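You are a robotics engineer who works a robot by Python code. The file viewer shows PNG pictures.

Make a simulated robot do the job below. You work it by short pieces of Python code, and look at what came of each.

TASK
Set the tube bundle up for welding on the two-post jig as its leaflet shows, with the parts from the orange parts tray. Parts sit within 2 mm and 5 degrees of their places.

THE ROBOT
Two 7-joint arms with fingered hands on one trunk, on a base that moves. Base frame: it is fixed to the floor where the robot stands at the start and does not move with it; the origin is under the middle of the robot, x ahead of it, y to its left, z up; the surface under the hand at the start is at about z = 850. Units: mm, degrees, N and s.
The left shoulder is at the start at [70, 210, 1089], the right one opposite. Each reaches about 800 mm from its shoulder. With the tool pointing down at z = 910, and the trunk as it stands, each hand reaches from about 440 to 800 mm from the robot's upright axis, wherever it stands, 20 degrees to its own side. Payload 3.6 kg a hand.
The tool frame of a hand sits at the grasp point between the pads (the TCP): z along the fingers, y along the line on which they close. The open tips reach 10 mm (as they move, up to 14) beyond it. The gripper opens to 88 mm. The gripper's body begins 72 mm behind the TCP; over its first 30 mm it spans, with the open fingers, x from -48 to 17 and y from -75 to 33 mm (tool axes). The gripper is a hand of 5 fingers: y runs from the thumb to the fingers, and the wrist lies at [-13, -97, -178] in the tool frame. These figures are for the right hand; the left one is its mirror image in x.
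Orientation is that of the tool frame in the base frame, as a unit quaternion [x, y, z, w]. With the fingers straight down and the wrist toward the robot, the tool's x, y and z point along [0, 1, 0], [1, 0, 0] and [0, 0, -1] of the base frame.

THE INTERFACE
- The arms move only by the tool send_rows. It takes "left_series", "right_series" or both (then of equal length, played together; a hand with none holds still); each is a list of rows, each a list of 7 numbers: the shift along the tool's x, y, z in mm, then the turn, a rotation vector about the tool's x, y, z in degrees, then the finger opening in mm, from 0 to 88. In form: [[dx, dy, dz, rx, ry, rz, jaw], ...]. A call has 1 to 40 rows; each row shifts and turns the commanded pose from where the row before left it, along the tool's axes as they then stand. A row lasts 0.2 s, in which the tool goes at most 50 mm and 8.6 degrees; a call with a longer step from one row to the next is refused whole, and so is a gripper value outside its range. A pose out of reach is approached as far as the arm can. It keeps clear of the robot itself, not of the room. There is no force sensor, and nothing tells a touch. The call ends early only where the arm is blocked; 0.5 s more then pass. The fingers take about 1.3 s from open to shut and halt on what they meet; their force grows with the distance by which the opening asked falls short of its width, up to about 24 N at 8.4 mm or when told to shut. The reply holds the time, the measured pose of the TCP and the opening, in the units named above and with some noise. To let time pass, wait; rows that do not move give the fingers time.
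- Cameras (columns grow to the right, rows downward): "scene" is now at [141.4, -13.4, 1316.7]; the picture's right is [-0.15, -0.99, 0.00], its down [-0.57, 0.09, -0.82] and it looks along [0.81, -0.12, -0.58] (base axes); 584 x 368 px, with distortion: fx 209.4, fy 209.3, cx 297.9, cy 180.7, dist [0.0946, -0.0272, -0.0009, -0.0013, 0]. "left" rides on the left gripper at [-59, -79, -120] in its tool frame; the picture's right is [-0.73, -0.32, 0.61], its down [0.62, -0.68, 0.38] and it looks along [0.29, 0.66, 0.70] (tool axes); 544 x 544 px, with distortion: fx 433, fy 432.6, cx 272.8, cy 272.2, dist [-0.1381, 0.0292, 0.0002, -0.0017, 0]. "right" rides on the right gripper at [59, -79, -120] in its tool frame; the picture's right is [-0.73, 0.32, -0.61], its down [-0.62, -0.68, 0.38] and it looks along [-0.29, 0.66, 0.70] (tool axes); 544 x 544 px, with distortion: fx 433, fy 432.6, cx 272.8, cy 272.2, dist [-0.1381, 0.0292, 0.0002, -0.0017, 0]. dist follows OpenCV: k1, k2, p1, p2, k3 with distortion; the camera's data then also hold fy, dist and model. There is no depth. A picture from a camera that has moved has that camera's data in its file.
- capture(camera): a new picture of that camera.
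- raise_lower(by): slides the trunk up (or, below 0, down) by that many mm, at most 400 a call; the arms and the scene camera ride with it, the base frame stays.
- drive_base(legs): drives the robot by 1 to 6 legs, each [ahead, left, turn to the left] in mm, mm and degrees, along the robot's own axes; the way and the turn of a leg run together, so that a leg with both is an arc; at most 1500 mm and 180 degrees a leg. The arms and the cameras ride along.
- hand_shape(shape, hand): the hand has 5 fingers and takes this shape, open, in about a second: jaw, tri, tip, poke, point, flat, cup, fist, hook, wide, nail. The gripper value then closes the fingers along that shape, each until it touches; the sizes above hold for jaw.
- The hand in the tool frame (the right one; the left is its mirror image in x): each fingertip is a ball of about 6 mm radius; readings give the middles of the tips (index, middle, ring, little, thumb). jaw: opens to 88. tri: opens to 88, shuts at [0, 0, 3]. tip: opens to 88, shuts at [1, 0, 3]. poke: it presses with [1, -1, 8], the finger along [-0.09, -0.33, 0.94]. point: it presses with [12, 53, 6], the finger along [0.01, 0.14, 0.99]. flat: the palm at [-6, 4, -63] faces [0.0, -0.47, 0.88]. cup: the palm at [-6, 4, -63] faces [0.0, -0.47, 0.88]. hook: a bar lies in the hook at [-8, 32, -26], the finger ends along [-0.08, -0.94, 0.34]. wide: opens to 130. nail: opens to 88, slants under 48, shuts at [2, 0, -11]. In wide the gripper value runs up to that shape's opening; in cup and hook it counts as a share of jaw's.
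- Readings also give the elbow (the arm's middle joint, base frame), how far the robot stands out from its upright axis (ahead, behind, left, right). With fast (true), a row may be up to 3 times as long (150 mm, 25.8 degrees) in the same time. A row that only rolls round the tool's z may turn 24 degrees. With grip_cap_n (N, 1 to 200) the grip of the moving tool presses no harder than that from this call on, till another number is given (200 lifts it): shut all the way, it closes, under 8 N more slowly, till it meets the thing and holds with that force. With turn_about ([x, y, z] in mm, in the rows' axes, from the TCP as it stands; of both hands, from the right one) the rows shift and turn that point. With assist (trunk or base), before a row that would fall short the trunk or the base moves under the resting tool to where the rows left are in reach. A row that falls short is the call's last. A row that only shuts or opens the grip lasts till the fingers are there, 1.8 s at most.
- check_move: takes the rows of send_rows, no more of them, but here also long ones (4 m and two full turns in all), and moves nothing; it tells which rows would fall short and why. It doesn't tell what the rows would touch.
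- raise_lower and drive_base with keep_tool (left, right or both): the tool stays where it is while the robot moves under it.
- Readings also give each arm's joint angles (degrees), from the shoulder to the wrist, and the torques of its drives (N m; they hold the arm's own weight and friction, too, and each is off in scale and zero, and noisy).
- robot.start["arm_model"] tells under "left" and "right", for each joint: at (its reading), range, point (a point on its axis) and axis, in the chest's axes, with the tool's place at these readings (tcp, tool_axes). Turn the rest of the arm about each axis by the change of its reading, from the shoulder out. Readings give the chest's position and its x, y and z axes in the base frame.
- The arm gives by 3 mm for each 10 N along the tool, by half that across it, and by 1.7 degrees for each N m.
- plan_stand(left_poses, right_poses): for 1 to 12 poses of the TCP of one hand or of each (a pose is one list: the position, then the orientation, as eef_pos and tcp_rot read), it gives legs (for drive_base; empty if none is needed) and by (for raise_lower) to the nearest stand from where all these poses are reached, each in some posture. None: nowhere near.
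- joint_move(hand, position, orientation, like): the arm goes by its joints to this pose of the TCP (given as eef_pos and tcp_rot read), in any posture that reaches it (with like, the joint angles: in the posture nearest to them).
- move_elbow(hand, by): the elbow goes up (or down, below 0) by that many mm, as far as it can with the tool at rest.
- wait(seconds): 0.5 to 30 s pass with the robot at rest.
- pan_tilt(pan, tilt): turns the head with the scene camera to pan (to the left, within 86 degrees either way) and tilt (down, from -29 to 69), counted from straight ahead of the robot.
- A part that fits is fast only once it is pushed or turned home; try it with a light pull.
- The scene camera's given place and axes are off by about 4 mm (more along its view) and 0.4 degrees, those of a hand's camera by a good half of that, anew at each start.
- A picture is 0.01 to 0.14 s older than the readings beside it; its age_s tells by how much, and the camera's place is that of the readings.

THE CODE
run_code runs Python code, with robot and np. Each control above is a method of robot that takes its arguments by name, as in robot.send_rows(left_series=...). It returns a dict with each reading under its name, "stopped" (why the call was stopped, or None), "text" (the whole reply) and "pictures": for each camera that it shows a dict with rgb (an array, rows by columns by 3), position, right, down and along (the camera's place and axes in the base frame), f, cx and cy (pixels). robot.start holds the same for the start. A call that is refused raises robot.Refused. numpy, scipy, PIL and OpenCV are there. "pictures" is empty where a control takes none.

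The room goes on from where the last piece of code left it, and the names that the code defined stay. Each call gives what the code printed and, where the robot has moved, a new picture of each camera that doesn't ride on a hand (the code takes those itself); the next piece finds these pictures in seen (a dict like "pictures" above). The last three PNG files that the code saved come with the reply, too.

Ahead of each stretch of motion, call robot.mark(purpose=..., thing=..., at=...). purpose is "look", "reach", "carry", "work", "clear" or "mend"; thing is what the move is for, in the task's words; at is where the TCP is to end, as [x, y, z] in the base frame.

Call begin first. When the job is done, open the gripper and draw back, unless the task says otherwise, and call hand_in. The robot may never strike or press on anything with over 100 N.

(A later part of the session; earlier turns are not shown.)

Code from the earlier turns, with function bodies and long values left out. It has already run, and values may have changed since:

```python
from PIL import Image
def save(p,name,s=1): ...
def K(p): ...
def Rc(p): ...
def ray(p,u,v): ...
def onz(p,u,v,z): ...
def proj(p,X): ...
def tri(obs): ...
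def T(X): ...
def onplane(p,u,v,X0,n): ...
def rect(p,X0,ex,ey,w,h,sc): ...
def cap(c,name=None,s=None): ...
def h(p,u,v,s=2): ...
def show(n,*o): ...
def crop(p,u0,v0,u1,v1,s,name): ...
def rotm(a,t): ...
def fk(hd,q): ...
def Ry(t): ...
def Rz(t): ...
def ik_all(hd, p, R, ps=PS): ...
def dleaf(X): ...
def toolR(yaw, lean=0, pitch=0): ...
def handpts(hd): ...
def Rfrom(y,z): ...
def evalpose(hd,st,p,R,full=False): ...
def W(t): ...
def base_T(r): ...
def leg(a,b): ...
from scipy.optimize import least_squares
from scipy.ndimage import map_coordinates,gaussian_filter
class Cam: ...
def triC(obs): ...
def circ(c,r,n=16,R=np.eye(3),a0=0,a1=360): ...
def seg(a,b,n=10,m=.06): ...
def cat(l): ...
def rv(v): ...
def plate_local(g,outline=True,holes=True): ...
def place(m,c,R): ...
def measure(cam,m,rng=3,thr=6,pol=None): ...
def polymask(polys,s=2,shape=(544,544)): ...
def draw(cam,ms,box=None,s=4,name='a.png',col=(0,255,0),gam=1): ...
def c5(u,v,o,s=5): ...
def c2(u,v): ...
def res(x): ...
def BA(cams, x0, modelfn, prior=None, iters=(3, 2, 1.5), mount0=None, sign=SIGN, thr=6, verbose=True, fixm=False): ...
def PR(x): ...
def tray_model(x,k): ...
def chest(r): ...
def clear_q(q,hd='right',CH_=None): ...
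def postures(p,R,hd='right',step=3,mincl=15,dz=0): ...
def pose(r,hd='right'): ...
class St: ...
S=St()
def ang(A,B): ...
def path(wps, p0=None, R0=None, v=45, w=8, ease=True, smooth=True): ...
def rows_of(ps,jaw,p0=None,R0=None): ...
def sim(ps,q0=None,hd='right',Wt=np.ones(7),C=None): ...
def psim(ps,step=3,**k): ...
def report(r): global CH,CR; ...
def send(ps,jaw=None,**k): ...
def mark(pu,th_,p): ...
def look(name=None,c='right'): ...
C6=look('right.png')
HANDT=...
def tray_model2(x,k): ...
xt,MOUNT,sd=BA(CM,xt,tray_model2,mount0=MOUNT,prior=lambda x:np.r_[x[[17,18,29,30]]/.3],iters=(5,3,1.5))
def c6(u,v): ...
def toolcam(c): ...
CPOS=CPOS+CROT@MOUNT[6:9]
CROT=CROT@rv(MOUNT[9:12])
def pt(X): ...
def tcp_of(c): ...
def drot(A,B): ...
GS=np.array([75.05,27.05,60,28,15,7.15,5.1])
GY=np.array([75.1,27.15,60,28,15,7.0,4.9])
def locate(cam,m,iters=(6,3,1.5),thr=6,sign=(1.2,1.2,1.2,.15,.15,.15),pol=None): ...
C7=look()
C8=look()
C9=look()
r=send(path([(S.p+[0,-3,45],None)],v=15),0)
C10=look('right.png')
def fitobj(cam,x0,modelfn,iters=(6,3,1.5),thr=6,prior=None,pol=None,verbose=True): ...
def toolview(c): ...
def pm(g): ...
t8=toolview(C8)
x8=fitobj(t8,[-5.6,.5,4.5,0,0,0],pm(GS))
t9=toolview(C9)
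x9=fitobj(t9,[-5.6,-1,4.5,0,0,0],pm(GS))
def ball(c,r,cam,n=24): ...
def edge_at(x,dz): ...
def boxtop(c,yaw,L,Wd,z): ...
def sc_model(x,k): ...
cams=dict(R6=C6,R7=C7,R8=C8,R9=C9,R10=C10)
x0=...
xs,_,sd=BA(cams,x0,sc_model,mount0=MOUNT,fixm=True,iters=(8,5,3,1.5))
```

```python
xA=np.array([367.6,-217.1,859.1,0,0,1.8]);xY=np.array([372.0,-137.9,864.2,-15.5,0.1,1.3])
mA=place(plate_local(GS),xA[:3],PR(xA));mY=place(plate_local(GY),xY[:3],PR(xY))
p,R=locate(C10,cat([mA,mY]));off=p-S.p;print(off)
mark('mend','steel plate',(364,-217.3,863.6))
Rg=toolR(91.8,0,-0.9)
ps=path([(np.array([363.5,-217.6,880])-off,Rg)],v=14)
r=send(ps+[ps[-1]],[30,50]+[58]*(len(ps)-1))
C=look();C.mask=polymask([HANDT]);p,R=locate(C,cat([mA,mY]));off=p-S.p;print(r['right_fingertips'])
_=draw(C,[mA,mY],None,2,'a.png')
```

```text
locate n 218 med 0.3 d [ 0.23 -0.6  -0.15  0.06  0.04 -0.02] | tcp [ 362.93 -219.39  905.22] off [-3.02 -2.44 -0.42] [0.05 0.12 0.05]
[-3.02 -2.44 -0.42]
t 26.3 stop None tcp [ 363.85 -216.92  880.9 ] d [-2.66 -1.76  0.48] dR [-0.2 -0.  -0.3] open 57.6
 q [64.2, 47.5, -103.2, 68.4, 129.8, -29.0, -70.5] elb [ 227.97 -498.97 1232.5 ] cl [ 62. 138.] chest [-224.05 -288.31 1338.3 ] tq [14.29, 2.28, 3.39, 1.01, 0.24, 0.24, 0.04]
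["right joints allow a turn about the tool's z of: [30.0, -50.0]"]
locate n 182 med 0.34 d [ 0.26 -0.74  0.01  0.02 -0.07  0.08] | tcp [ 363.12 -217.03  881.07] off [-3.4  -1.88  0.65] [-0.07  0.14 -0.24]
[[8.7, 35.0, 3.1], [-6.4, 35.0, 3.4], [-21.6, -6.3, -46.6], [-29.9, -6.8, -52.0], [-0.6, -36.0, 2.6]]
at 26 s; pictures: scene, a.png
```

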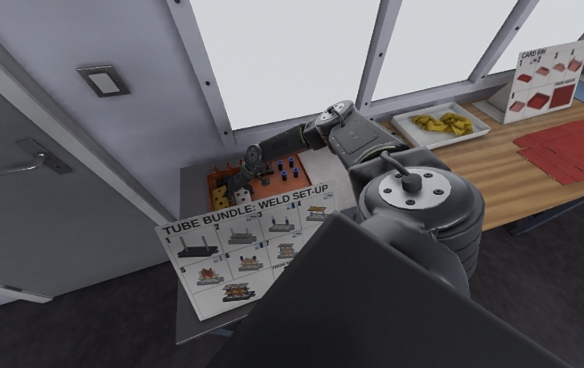

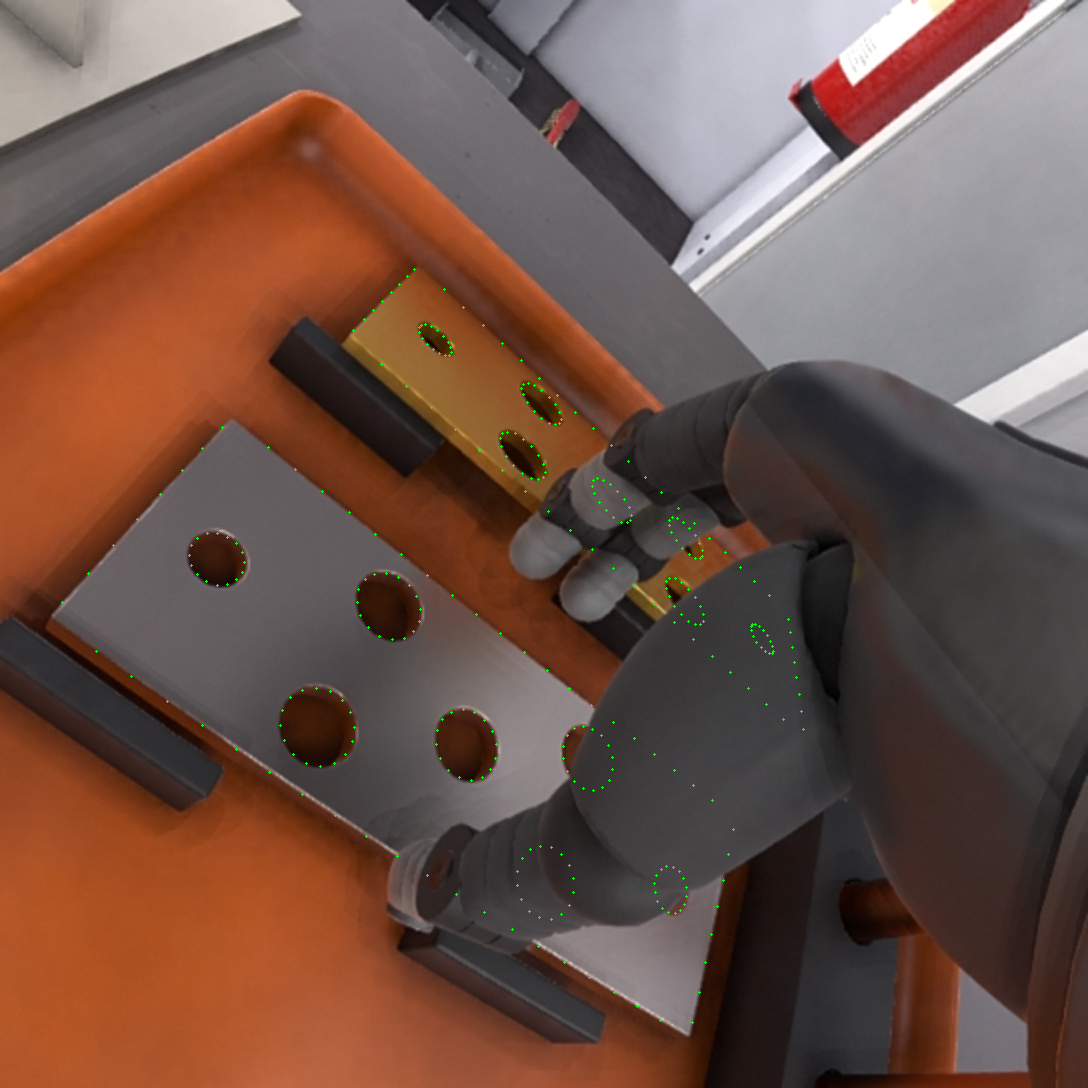

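```python
def inhand(C,x0,g=GS):
    t=toolview(C);return fitobj(t,x0,pm(g),iters=(8,4,2,1.5)),t
r=send(path([(np.array([362,-218.0,864.3])-off,Rg)],v=10),58)
Ca=look();Ca.mask=C9.mask;xa,_=inhand(Ca,[-5.6,.5,5,-1,0,0]);print(r['right_fingertips'])
r=send([(S.p,S.R)],0,grip_cap_n=4)
Cb=look();Cb.mask=C9.mask;xb,_=inhand(Cb,xa);print(r['right_fingertips'])
r=send(path([(S.p+[0,-2,-3],None)],v=1.5),0,grip_cap_n=4)
Cc=look();Cc.mask=C9.mask;xc,_=inhand(Cc,xb);print(r['right_fingertips'])
r=send([(S.p,S.R)]*3,0,grip_cap_n=200)
Cd=look();Cd.mask=C9.mask;xd,_=inhand(Cd,xc);print(r['right_fingertips'])
Image.fromarray(np.hstack([draw(c,[],(170,230,340,490),3,None,gam=.7) for c in(Ca,Cb,Cc,Cd)])).save('a.png')
```

```text
t 27.4 stop None tcp [ 364.39 -218.29  863.  ] d [-1.   -2.17 -0.65] dR [-0.2 -0.  -0.3] open 57.8
 q [61.1, 45.9, -100.9, 65.1, 130.8, -29.2, -73.4] elb [ 220.91 -490.76 1219.8 ] cl [ 51. 145.] chest [-224.06 -288.17 1338.3 ] tq [14.14, 2.11, 3.18, 1.12, 0.24, 0.22, -0.04]
["right joints allow a turn about the tool's z of: [30.0, -40.0]"]
fit n 107 / 168 med 0.49 x [-5.51  0.69  5.52  0.71 -0.34 -0.21] sd [0.04 0.07 0.1  0.16 0.09 0.06]
[[8.7, 35.0, 3.1], [-6.4, 35.0, 3.4], [-21.6, -6.3, -46.6], [-29.9, -6.8, -52.0], [-0.6, -36.0, 2.6]]
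t 28.7 stop None tcp [ 364.3  -218.09  863.  ] d [-1.09 -1.96 -0.65] dR [-0.2 -0.  -0.3] open 50.8
 q [61.1, 45.9, -100.9, 65.1, 130.8, -29.2, -73.4] elb [ 220.91 -490.76 1219.8 ] cl [ 51. 145.] chest [-224.29 -287.98 1338.3 ] tq [13.34, 3.06, 2.7, 0.97, 0.13, 0.19, 0.05]
["right joints allow a turn about the tool's z of: [30.0, -40.0]"]
fit n 108 / 168 med 0.39 x [-5.58  0.5   5.57  0.58 -0.38 -0.21] sd [0.04 0.07 0.1  0.16 0.09 0.06]
[[7.6, 31.1, 2.9], [-7.1, 31.5, 3.4], [-20.7, -5.6, -50.2], [-31.0, -6.9, -55.0], [0.1, -32.1, 3.3]]
t 29.7 stop None tcp [ 363.63 -219.35  864.7 ] d [-1.77 -1.23  4.05] dR [-0.1 -0.1 -0.3] open 50.4
 q [60.8, 45.9, -100.6, 64.8, 130.9, -29.4, -73.8] elb [ 220.91 -490.76 1219.8 ] cl [ 51. 147.] chest [-223.73 -286.23 1338.  ] tq [9.79, 3.79, 1.03, -0.35, -0.3, -0.04, -0.1]
["right joints allow a turn about the tool's z of: [20.0, -40.0]"]
fit n 106 / 168 med 0.38 x [-5.75  0.72  4.85  1.25  0.16 -0.43] sd [0.03 0.07 0.09 0.15 0.08 0.06]
[[7.6, 31.1, 2.9], [-7.1, 31.5, 3.4], [-21.5, -6.6, -51.2], [-30.0, -7.1, -56.0], [-0.1, -31.3, 3.1]]
t 30.8 stop None tcp [ 363.22 -219.52  866.2 ] d [-2.18 -1.4   5.55] dR [ 0.1 -0.3 -0.4] open 36.1
 q [60.9, 46.2, -100.5, 65.0, 131.0, -29.5, -73.8] elb [ 222.63 -492.6  1219.9 ] cl [ 51. 144.] chest [-226.28 -288.   1339.2 ] tq [6.29, 2.33, 0.2, -0.67, -0.61, -0.03, -0.18]
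["right joints allow a turn about the tool's z of: [20.0, -40.0]"]
fit n 105 / 168 med 0.37 x [-5.56  0.49  8.35  0.49 -0.33 -0.73] sd [0.03 0.07 0.1  0.16 0.09 0.06]
[[6.8, 24.9, 3.0], [-8.2, 28.5, 2.5], [-20.1, -4.1, -53.4], [-31.3, -4.4, -58.7], [0.3, -23.8, 2.4]]
at 31 s; pictures: scene
```

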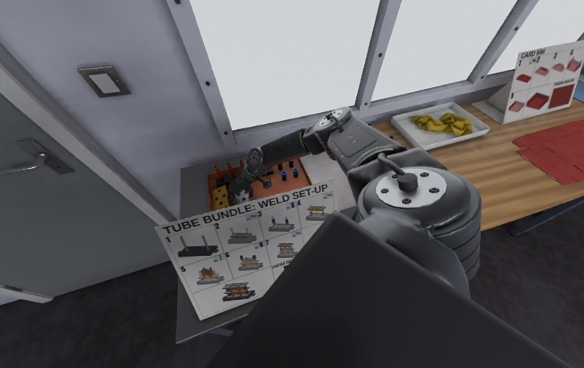

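```python
ims=[draw(c,[],(170,230,340,490),4,None,gam=.7) for c in(Ca,Cb,Cc,Cd)]
Image.fromarray(np.hstack(ims[:2])).save('a.png');Image.fromarray(np.hstack(ims[2:])).save('b.png')
```

```text
at 31 s; pictures: a.png, b.png
```

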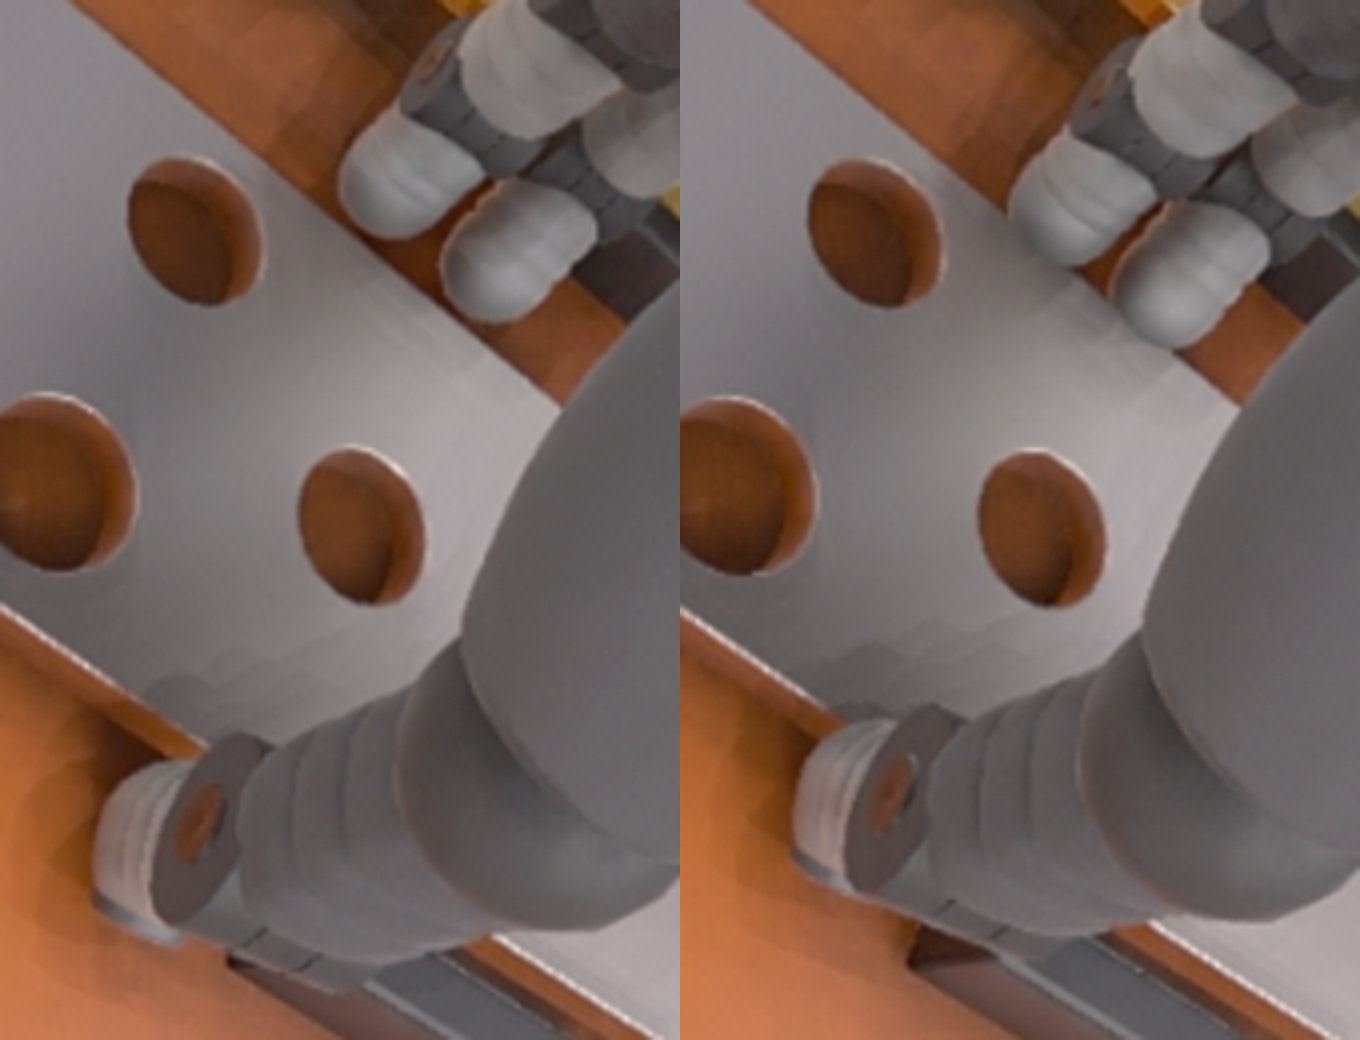

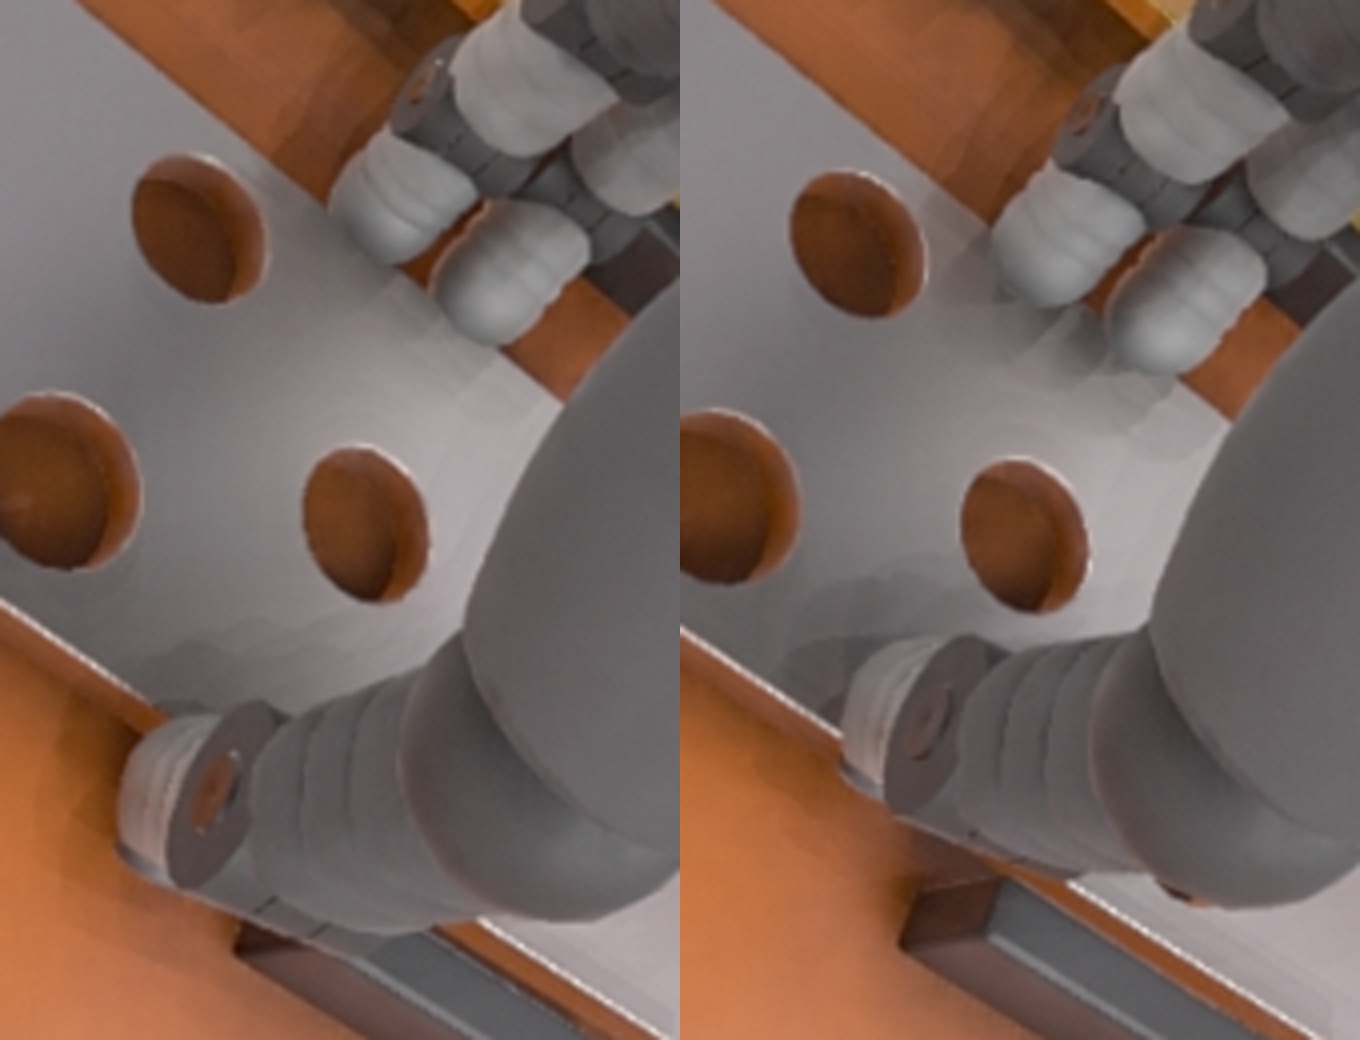

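```python
Rg=toolR(91.8,0,1.2)
r=send(path([(S.p+[0,1.5,8],Rg)],v=4)+[(S.p+[0,1.5,8],Rg)]*2,[0,40,58,58,58,58][:len(path([(S.p+[0,1.5,8],Rg)],v=4))+2])
Ca=look();Ca.mask=C9.mask;xa,_=inhand(Ca,[-5.6,.5,10,-1,0,0]);print(r['right_fingertips'])
_=draw(toolview(Ca),[pm(GS)(xa)],None,2,'a.png',gam=.7)
```

```text
t 32.3 stop None tcp [ 363.29 -219.59  868.8 ] d [-2.1  -2.97  0.15] dR [ 0.3  0.1 -0. ] open 58.6
 q [63.5, 46.0, -103.6, 66.4, 128.2, -29.3, -69.3] elb [ 225.53 -491.65 1229.3 ] cl [ 59. 142.] chest [-223.93 -286.31 1338.8 ] tq [14.69, 1.81, 3.21, 0.71, 0.24, 0.17, 0.02]
["right joints allow a turn about the tool's z of: [20.0, -40.0]"]
fit n 107 / 168 med 0.47 x [-6.03 -0.11  9.98 -0.69 -0.07 -0.54] sd [0.03 0.07 0.1  0.16 0.09 0.06]
[[7.9, 35.3, 3.2], [-7.1, 35.3, 3.1], [-20.3, -6.5, -46.5], [-30.2, -7.3, -52.0], [0.1, -35.4, 2.1]]
at 32 s; pictures: scene, a.png
```

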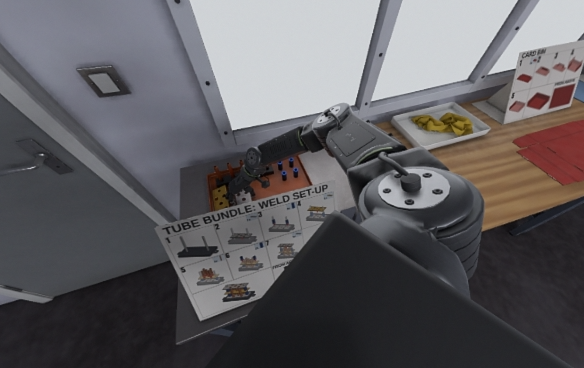

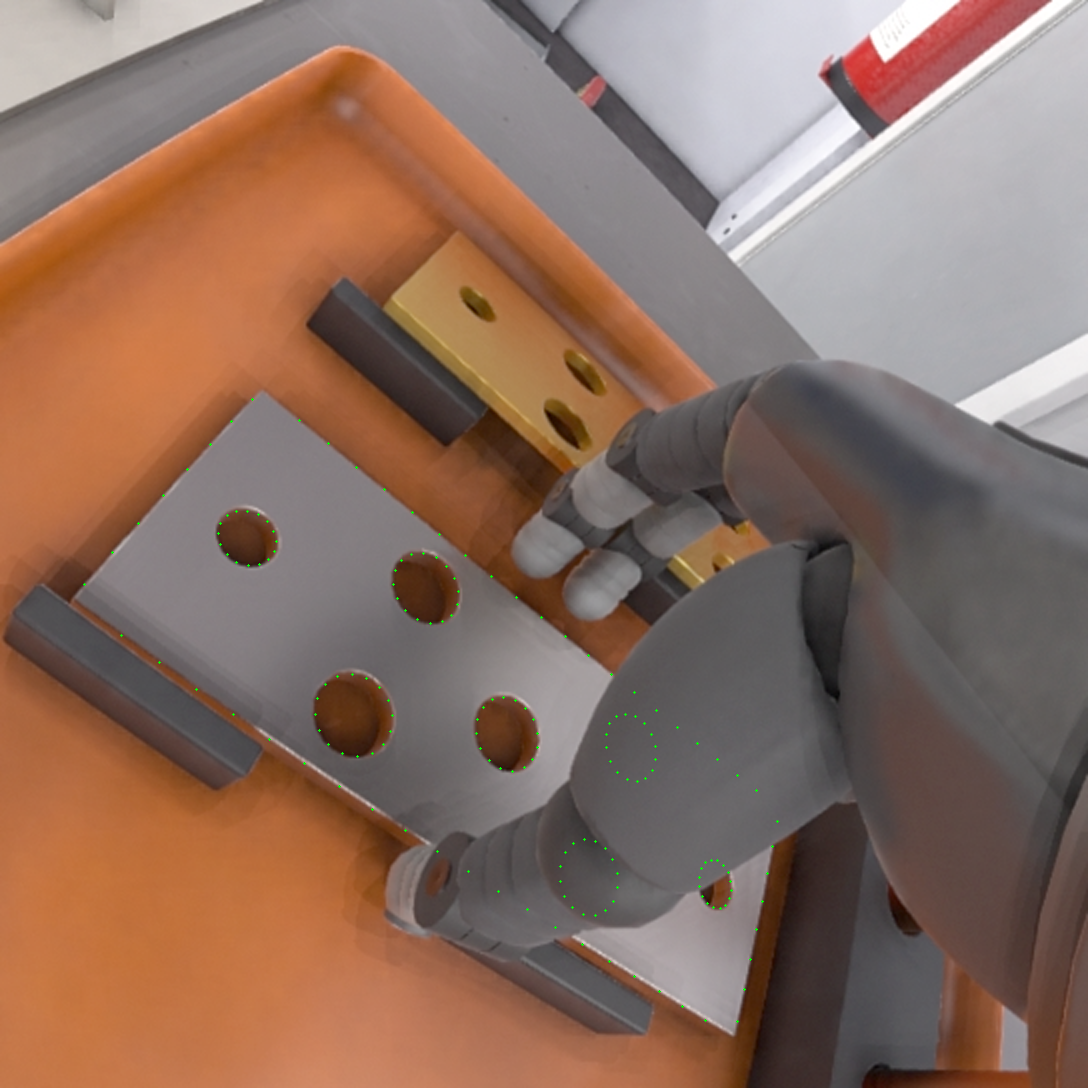

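```python
def tips(r): return [r['right_fingertips'][i] for i in(0,1,4)]
r=send(path([(S.p+[0,-.5,-6.5],None)],v=4),58)
Ca=look();Ca.mask=C9.mask;xa,_=inhand(Ca,[-6,0,4.5,-.6,0,-.5]);print(tips(r))
r=send([(S.p,S.R)],0,grip_cap_n=2)
Cb=look();Cb.mask=C9.mask;xb,_=inhand(Cb,xa);print(tips(r))
r=send(path([(S.p+[0,-2.5,-5],None)],v=2),0,grip_cap_n=2)
Cc=look();Cc.mask=C9.mask;xc,_=inhand(Cc,xb);print(tips(r))
ims=[draw(c,[],(170,230,340,490),3,None,gam=.7) for c in(Ca,Cb,Cc)]
Image.fromarray(np.hstack(ims)).save('a.png')
```

```text
t 33.2 stop None tcp [ 362.75 -219.92  864.6 ] d [-2.64 -2.79  2.45] dR [ 0.3 -0.  -0.3] open 58.4
 q [62.3, 45.3, -102.5, 65.0, 128.7, -29.5, -70.7] elb [ 221.83 -488.91 1222.9 ] cl [ 54. 144.] chest [-224.37 -286.21 1338.9 ] tq [12.12, 2.03, 2.0, 0.68, 0.09, 0.13, 0.06]
["right joints allow a turn about the tool's z of: [20.0, -40.0]"]
fit n 108 / 168 med 0.43 x [-5.56 -0.08  5.32 -1.06 -0.47 -0.39] sd [0.04 0.07 0.1  0.17 0.09 0.06]
[[7.9, 35.3, 3.2], [-7.1, 35.3, 3.1], [0.1, -35.4, 2.1]]
t 34.5 stop None tcp [ 362.6  -219.79  864.9 ] d [-2.8  -2.67  2.75] dR [ 0.3 -0.  -0.3] open 50.4
 q [62.3, 45.4, -102.5, 65.1, 128.7, -29.5, -70.6] elb [ 221.83 -488.91 1222.9 ] cl [ 54. 144.] chest [-224.34 -286.49 1338.8 ] tq [12.38, 1.64, 2.34, 0.42, 0.12, 0.08, 0.01]
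["right joints allow a turn about the tool's z of: [20.0, -40.0]"]
fit n 107 / 168 med 0.48 x [-5.82 -0.67  5.19 -0.51 -0.02 -0.66] sd [0.03 0.07 0.1  0.16 0.09 0.06]
[[8.5, 30.2, 3.0], [-7.1, 30.0, 3.3], [-0.4, -32.8, 2.0]]
t 35.4 stop None tcp [ 362.56 -220.15  864.2 ] d [-2.84 -0.52  7.05] dR [ 0.8 -0.2 -0.2] open 50.6
 q [61.5, 45.3, -101.5, 64.5, 129.2, -29.7, -71.7] elb [ 222.72 -490.32 1221.1 ] cl [ 53. 145.] chest [-225.14 -286.34 1339.5 ] tq [7.74, 1.93, -0.03, 0.02, -0.47, -0.1, -0.05]
["right joints allow a turn about the tool's z of: [30.0, -40.0]"]
fit n 107 / 168 med 0.35 x [-5.7  -0.1   4.92 -0.9  -0.41 -0.58] sd [0.03 0.07 0.1  0.16 0.08 0.05]
[[7.9, 30.6, 3.1], [-7.1, 30.0, 3.3], [-0.4, -32.8, 2.0]]
at 35 s; pictures: scene, a.png
```

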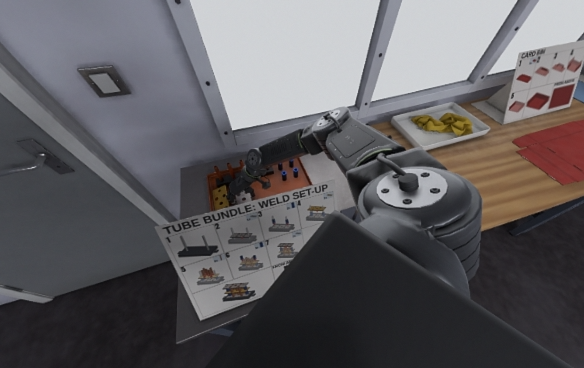

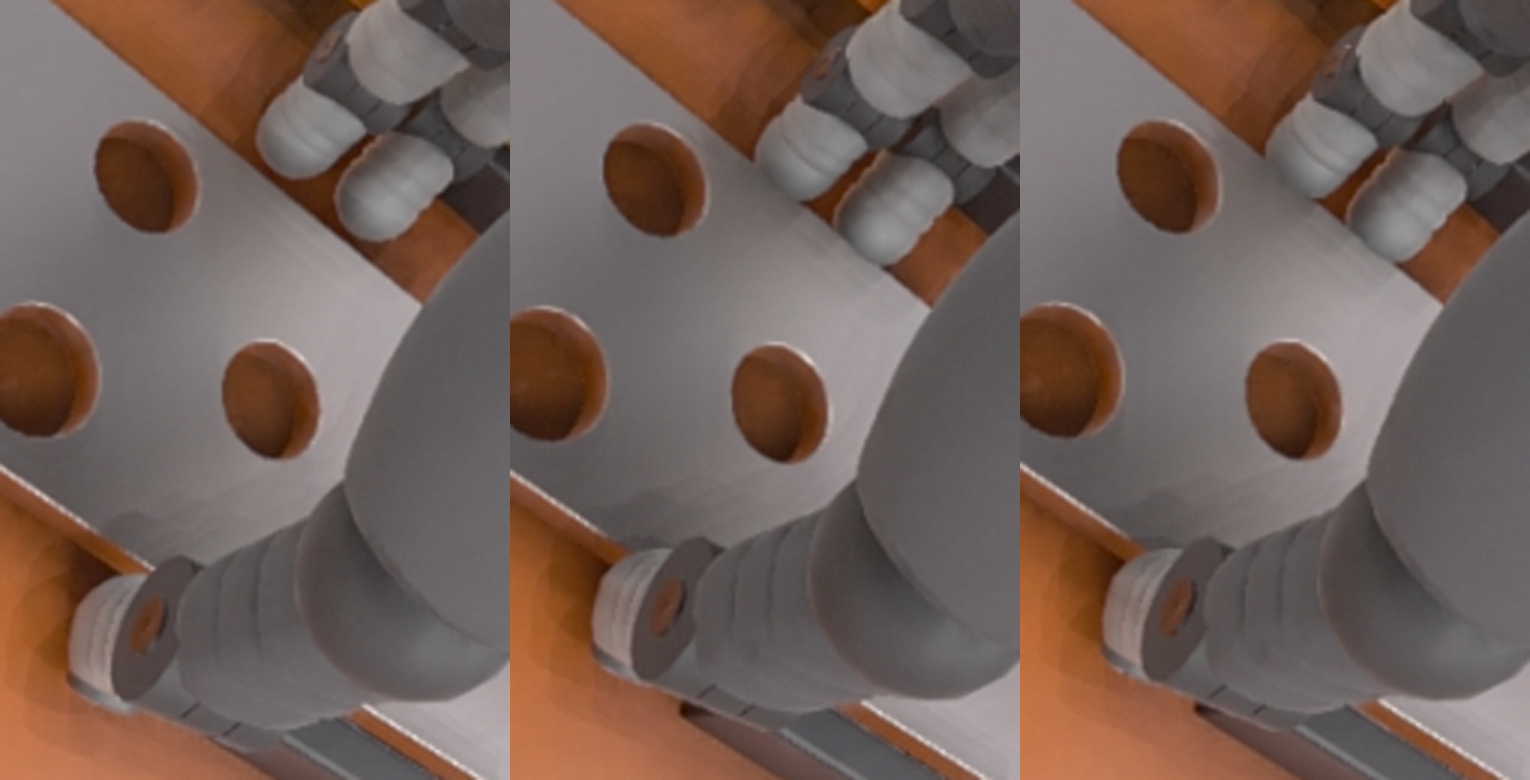

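```python
Rg=toolR(91.8,0,-0.2)
r=send(path([(S.p+[0,0,1],Rg)],v=1,w=.7),0,grip_cap_n=8)
Ca=look();Ca.mask=C9.mask;xa,_=inhand(Ca,xc);print(tips(r))
r=send(path([(S.p+[0,2.5,6],None),(S.p+[0,2.5,12],None)],v=1.5),0,grip_cap_n=8)
Cb=look();Cb.mask=C9.mask;xb,_=inhand(Cb,xa);print(tips(r))
ims=[draw(c,[],(0,100,420,544),2,None,gam=.7) for c in(Ca,Cb)]
Image.fromarray(np.hstack(ims)).save('a.png')
```

```text
t 36.5 stop None tcp [ 361.71 -219.29  864.4 ] d [-3.69  0.33  6.25] dR [ 0.  -0.1 -0.2] open 48.9
 q [60.8, 45.6, -100.5, 64.4, 129.8, -29.9, -73.0] elb [ 221.41 -491.57 1218.4 ] cl [ 51. 146.] chest [-225.01 -286.19 1339.3 ] tq [7.17, 2.89, 0.47, -0.7, -0.54, -0.03, -0.09]
["right joints allow a turn about the tool's z of: [30.0, -40.0]"]
fit n 107 / 168 med 0.34 x [-5.65  0.4   4.77 -0.2  -0.29 -0.38] sd [0.04 0.07 0.1  0.15 0.09 0.06]
[[6.1, 30.7, 3.3], [-6.9, 29.8, 3.0], [0.2, -32.6, 1.8]]
t 39.1 stop None tcp [ 363.88 -221.53  870.9 ] d [-1.52 -4.4   0.75] dR [-0.1 -0.  -0.2] open 27.9
 q [63.4, 46.5, -103.5, 66.8, 130.1, -28.9, -71.3] elb [ 223.73 -492.23 1228.4 ] cl [ 59. 142.] chest [-223.28 -286.47 1338.9 ] tq [14.91, 1.75, 3.1, 0.58, 0.24, 0.14, 0.06]
["right joints allow a turn about the tool's z of: [30.0, -50.0]"]
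fit n 18 / 168 med 0.13 x [-6.5  -0.09  2.13 -0.98  3.18 -1.47] sd [0.05 0.32 0.25 0.59 0.2  0.2 ]
[[6.8, 16.5, 2.0], [-6.6, 18.2, 2.1], [1.3, -12.9, 1.1]]
at 39 s; pictures: scene, a.png
```

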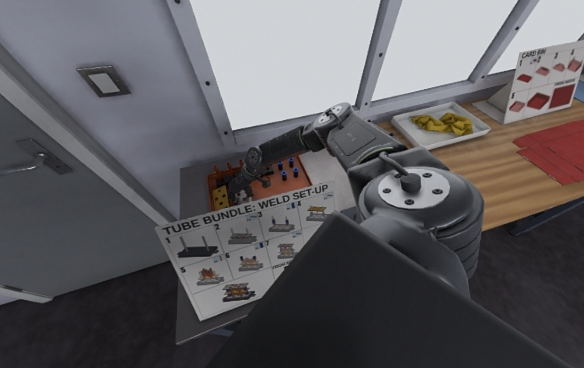

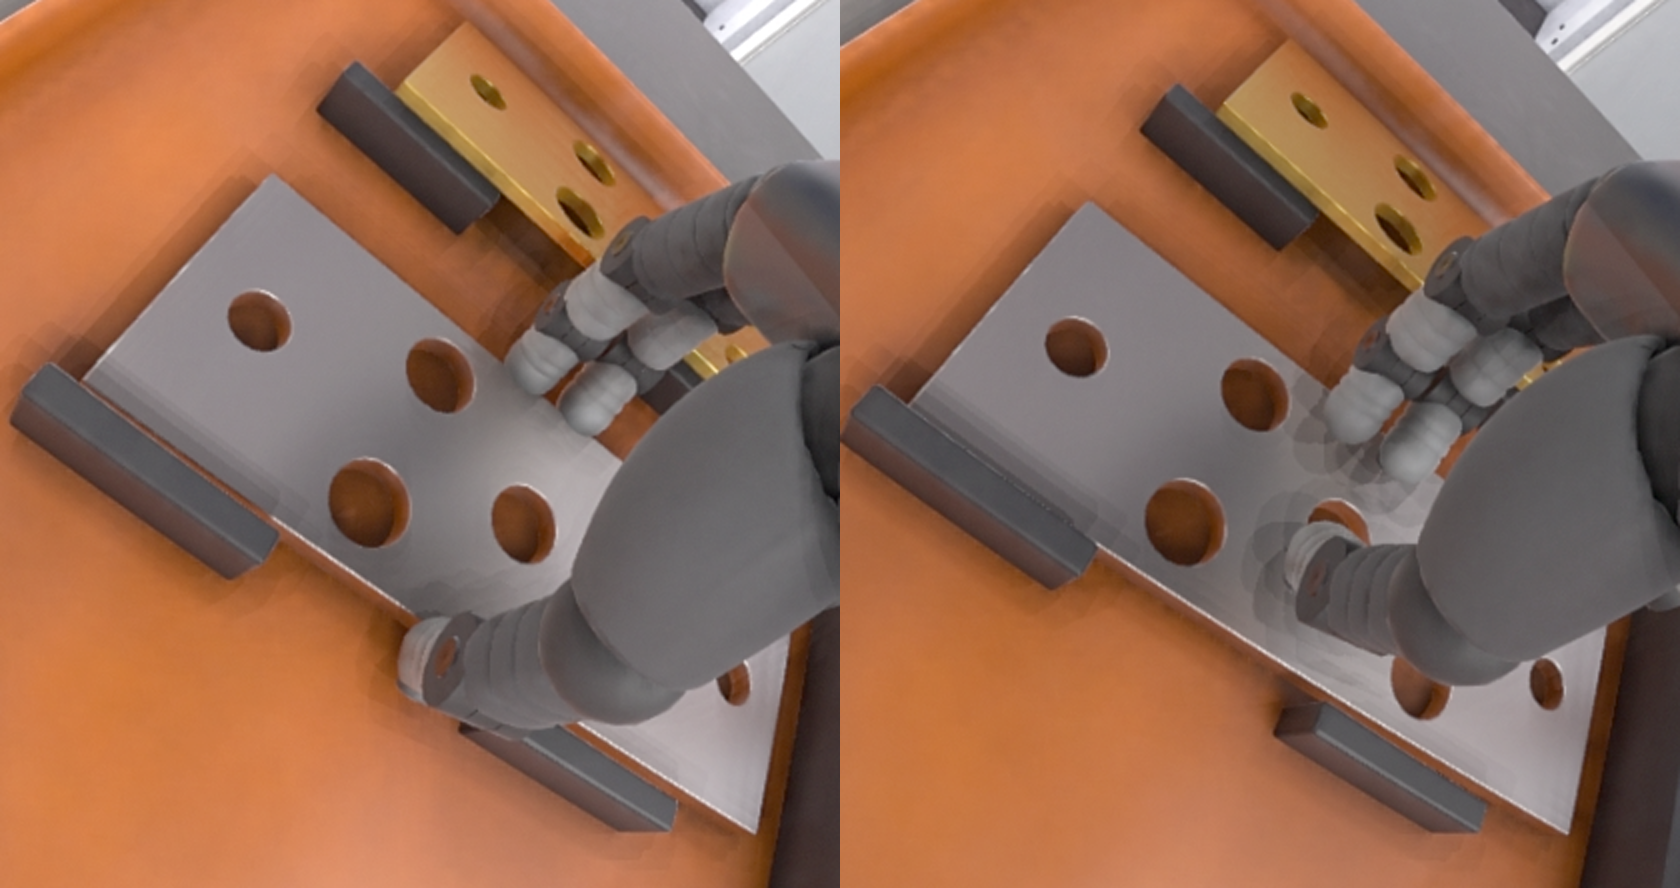

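```python
Rg=toolR(91.8)
r=send(path([(S.p+[0,1,26],Rg)],v=15),40)
r=robot.hand_shape(shape='nail',hand='right');report(r);print(r['right_fingertips']);S.jaw=88
ims=[]
for j in (56,48):
    r=send([(S.p,S.R)],j,grip_cap_n=200);print(tips(r));C=look();ims.append(draw(C,[],(150,170,440,500),3,None,gam=.7))
Image.fromarray(np.hstack(ims)).save('a.png')
```

```text
t 41.2 stop None tcp [ 364.05 -218.39  897.  ] d [-1.35 -2.27  0.85] dR [ 0.1 -0.  -0.2] open 37.3
 q [67.6, 49.0, -105.6, 71.9, 126.9, -29.0, -65.8] elb [ 227.61 -504.04 1247.8 ] cl [ 75. 129.] chest [-223.14 -286.46 1338.9 ] tq [14.88, 1.99, 3.39, 1.0, 0.24, 0.2, -0.02]
["right joints allow a turn about the tool's z of: [20.0, -50.0]"]
t 42.1 stop None tcp [ 364.12 -218.46  897.1 ] d [-1.27 -2.33  0.95] dR [ 0.1 -0.  -0.2] open 82.7
 q [67.6, 49.0, -105.6, 71.9, 127.0, -29.0, -65.9] elb [ 227.61 -504.04 1247.8 ] cl [ 75. 129.] chest [-223.27 -286.62 1338.9 ] tq [14.41, 1.89, 3.29, 0.96, 0.2, 0.24, 0.0]
[[1.1, 48.1, 2.2], [-7.3, -4.0, -37.2], [-21.1, -6.0, -46.8], [-30.9, -6.9, -52.3], [-0.1, -50.4, 1.1]]
t 43.5 stop None tcp [ 364.12 -218.46  897.1 ] d [-1.27 -2.33  0.95] dR [ 0.1 -0.  -0.2] open 56.0
 q [67.6, 49.0, -105.6, 71.9, 127.0, -29.0, -65.9] elb [ 227.61 -504.04 1247.8 ] cl [ 75. 129.] chest [-223.2  -286.54 1338.9 ] tq [14.6, 1.76, 3.35, 0.97, 0.23, 0.2, 0.05]
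["right joints allow a turn about the tool's z of: [20.0, -50.0]"]
[[-0.5, 34.2, -5.8], [-6.8, -3.0, -39.4], [-0.2, -34.9, -6.9]]
t 44.6 stop None tcp [ 364.12 -218.46  897.  ] d [-1.27 -2.33  0.85] dR [ 0.1 -0.  -0.2] open 48.3
 q [67.6, 49.0, -105.6, 71.9, 127.0, -29.0, -65.9] elb [ 227.61 -504.04 1247.8 ] cl [ 75. 129.] chest [-223.2  -286.54 1338.9 ] tq [14.41, 1.81, 3.39, 0.99, 0.23, 0.25, 0.02]
["right joints allow a turn about the tool's z of: [20.0, -50.0]"]
[[-0.5, 30.3, -10.9], [-6.8, -3.0, -39.4], [0.8, -29.6, -11.3]]
at 45 s; pictures: scene, a.png
```

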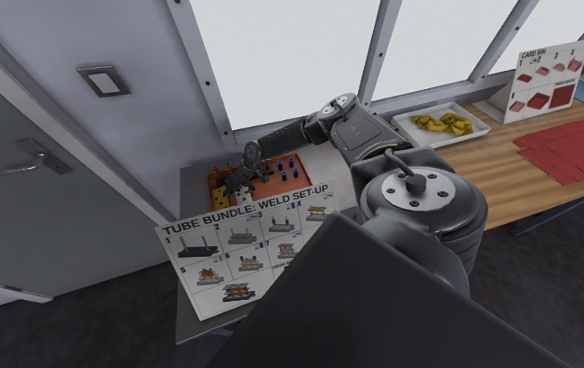

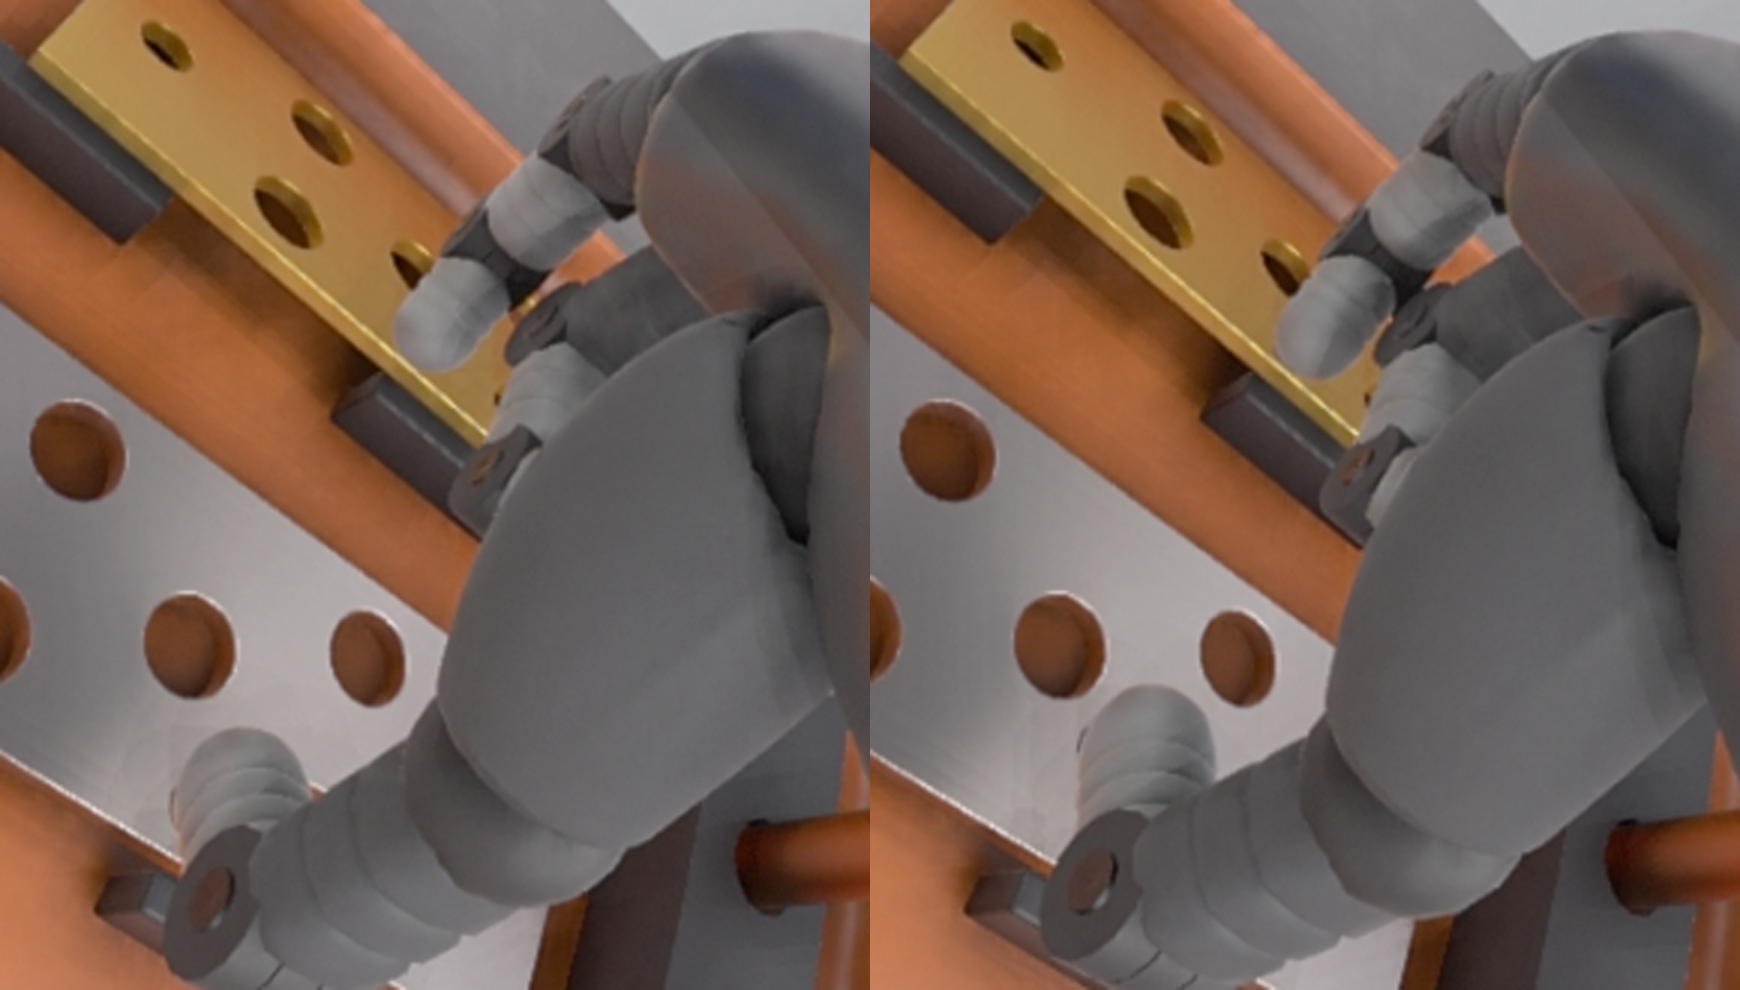

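```python
t=toolview(C)
def onx(t,u,v,x):
    d=t.ray(u,v);return t.pos+d*(x-t.pos[0])/d[0]
on=(150,170)
print('56: tip',onx(t,*c5(438,322,on,3),0),'DIP pin',onx(t,*c5(462,232,on,3),6.5),'PIP pin',onx(t,*c5(565,122,on,3),8),'thumb tip',onx(t,*c5(242,795,on,3),0),'thumb IP pin',onx(t,*c5(212,897,on,3),8.5))
print('48: tip',onx(t,*c5(1320-870,330,on,3),0),'DIP pin',onx(t,*c5(1343-870,228,on,3),6.5),'PIP pin',onx(t,*c5(1445-870,120,on,3),8),'thumb tip',onx(t,*c5(1148-870,752,on,3),0),'thumb IP pin',onx(t,*c5(1094-870,885,on,3),8.5))
ob=(170,230)
print('tri58: tip',onx(t,*c5(385,188,ob,4),7),'DIP pin',onx(t,*c5(430,60,ob,4),13.5),'thumb IP pin',onx(t,*c5(200,822,ob,4),8.5))
C.mask=polymask([[(545,550),(650,420),(780,350),(1088,420),(1088,1088),(1020,1020),(850,830),(640,960),(480,1000),(395,990),(410,820),(500,800),(560,830),(590,720)]])
def m2(x,k): return cat([place(plate_local(GS),np.array([x[0],x[1],859.1]),Rz(np.radians(x[2]))),place(plate_local(GY),x[3:6],PR(x[3:9])),boxtop((394.5,-253.3),1.3,20,2.9,866.7),boxtop((309.5,-255.3),1.3,20,2.9,866.7),boxtop((309,-166.8),1.3,20,2.9,866.7)])
xx,_,_=BA(dict(a=C),np.r_[367.6,-222,1.8,xY],m2,mount0=MOUNT,fixm=True,iters=(8,4,2,1.5));print(xx)
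_=draw(C,[m2(xx,0)],None,2,'a.png',gam=.7)
```

```text
56: tip [ 0.   35.41 -5.51] DIP pin [  6.5   41.65 -14.76] PIP pin [  8.    50.   -32.72] thumb tip [  0.   -34.33  -6.42] thumb IP pin [  8.5  -50.64 -25.44]
48: tip [ 0.   31.64 -9.62] DIP pin [  6.5   40.79 -17.29] PIP pin [  8.    48.63 -34.9 ] thumb tip [  0.   -29.95 -10.04] thumb IP pin [  8.5  -49.66 -26.56]
tri58: tip [ 7.   35.72  6.21] DIP pin [13.5  42.07 -5.78] thumb IP pin [  8.5  -40.58 -17.49]
a 220 med 0.35 [-1.73  1.   -1.28  0.05 -0.1  -0.04]
mount [ 0.57  0.84  1.81 -0.06  0.22  0.15  1.29  0.62 -2.33  0.14  0.04 -0.02]
[ 367.72 -221.41    3.2   371.69 -138.66  863.74  -15.43    0.2     1.48]
at 45 s; pictures: a.png
```

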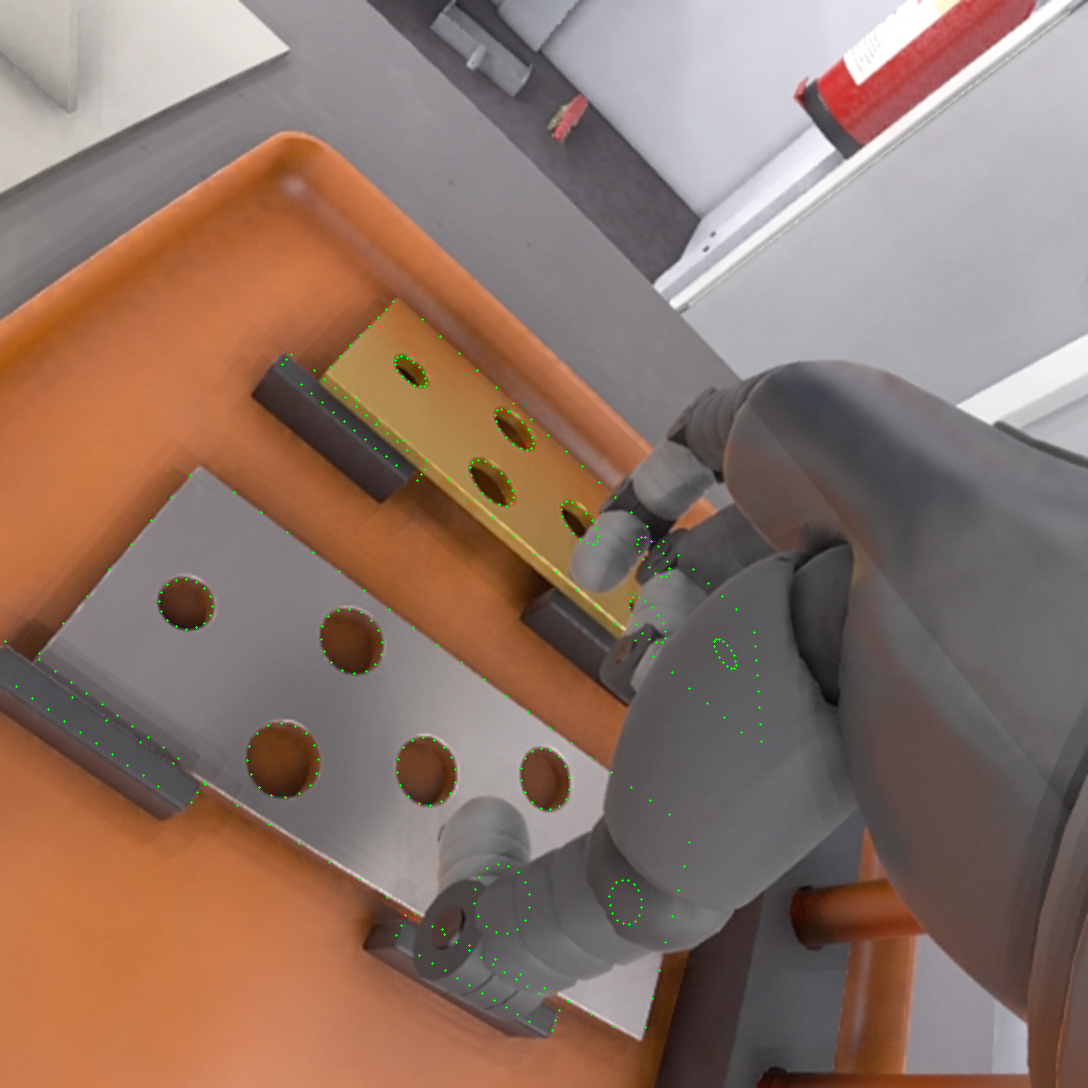

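```python
p,R=tcp_of(C);off=p-S.p;print(p,off,drot(R,S.R))
Rg=toolR(93.3)
tg=np.array([365,-221.5,852.5])-off
ps=path([(tg+[0,0,14],Rg),(tg,Rg)],v=12)
r=send(ps,54.5 if 0 else [54.5]*len(ps))
HANDN=[(560,560),(650,420),(780,350),(1088,420),(1088,1088),(1020,1020),(850,830),(640,960),(480,1000),(395,990),(410,820),(500,800),(560,830),(590,720),(560,610)]
Ca=look();Ca.mask=polymask([HANDN]);xa,_=inhand(Ca,[-2.7,0,-5.5,0,0,0]);print(tips(r))
_=draw(toolview(Ca),[pm(GS)(xa)],None,2,'a.png',gam=.7)
```

```text
[ 362.12 -219.07  896.69] [-3.27 -2.95  0.54] [0.01 0.07 0.01]
t 46.1 stop None tcp [ 366.77 -221.36  854.2 ] d [-1.5  -2.81  2.24] dR [-0.   0.3 -0.2] open 54.5
 q [60.2, 43.7, -100.8, 60.3, 133.5, -31.9, -78.0] elb [ 220.65 -482.41 1212.7 ] cl [ 49. 156.] chest [-223.55 -288.34 1338.8 ] tq [12.23, 1.9, 1.96, 0.88, -0.03, 0.24, -0.04]
["right joints allow a turn about the tool's z of: [30.0, -30.0]"]
fit n 100 / 168 med 0.45 x [-3.21  0.65 -5.12  0.13 -0.16  0.09] sd [0.03 0.07 0.08 0.14 0.08 0.06]
[[-0.3, 32.7, -7.4], [-6.8, -3.0, -39.4], [-0.2, -33.8, -7.9]]
at 46 s; pictures: scene, a.png
```

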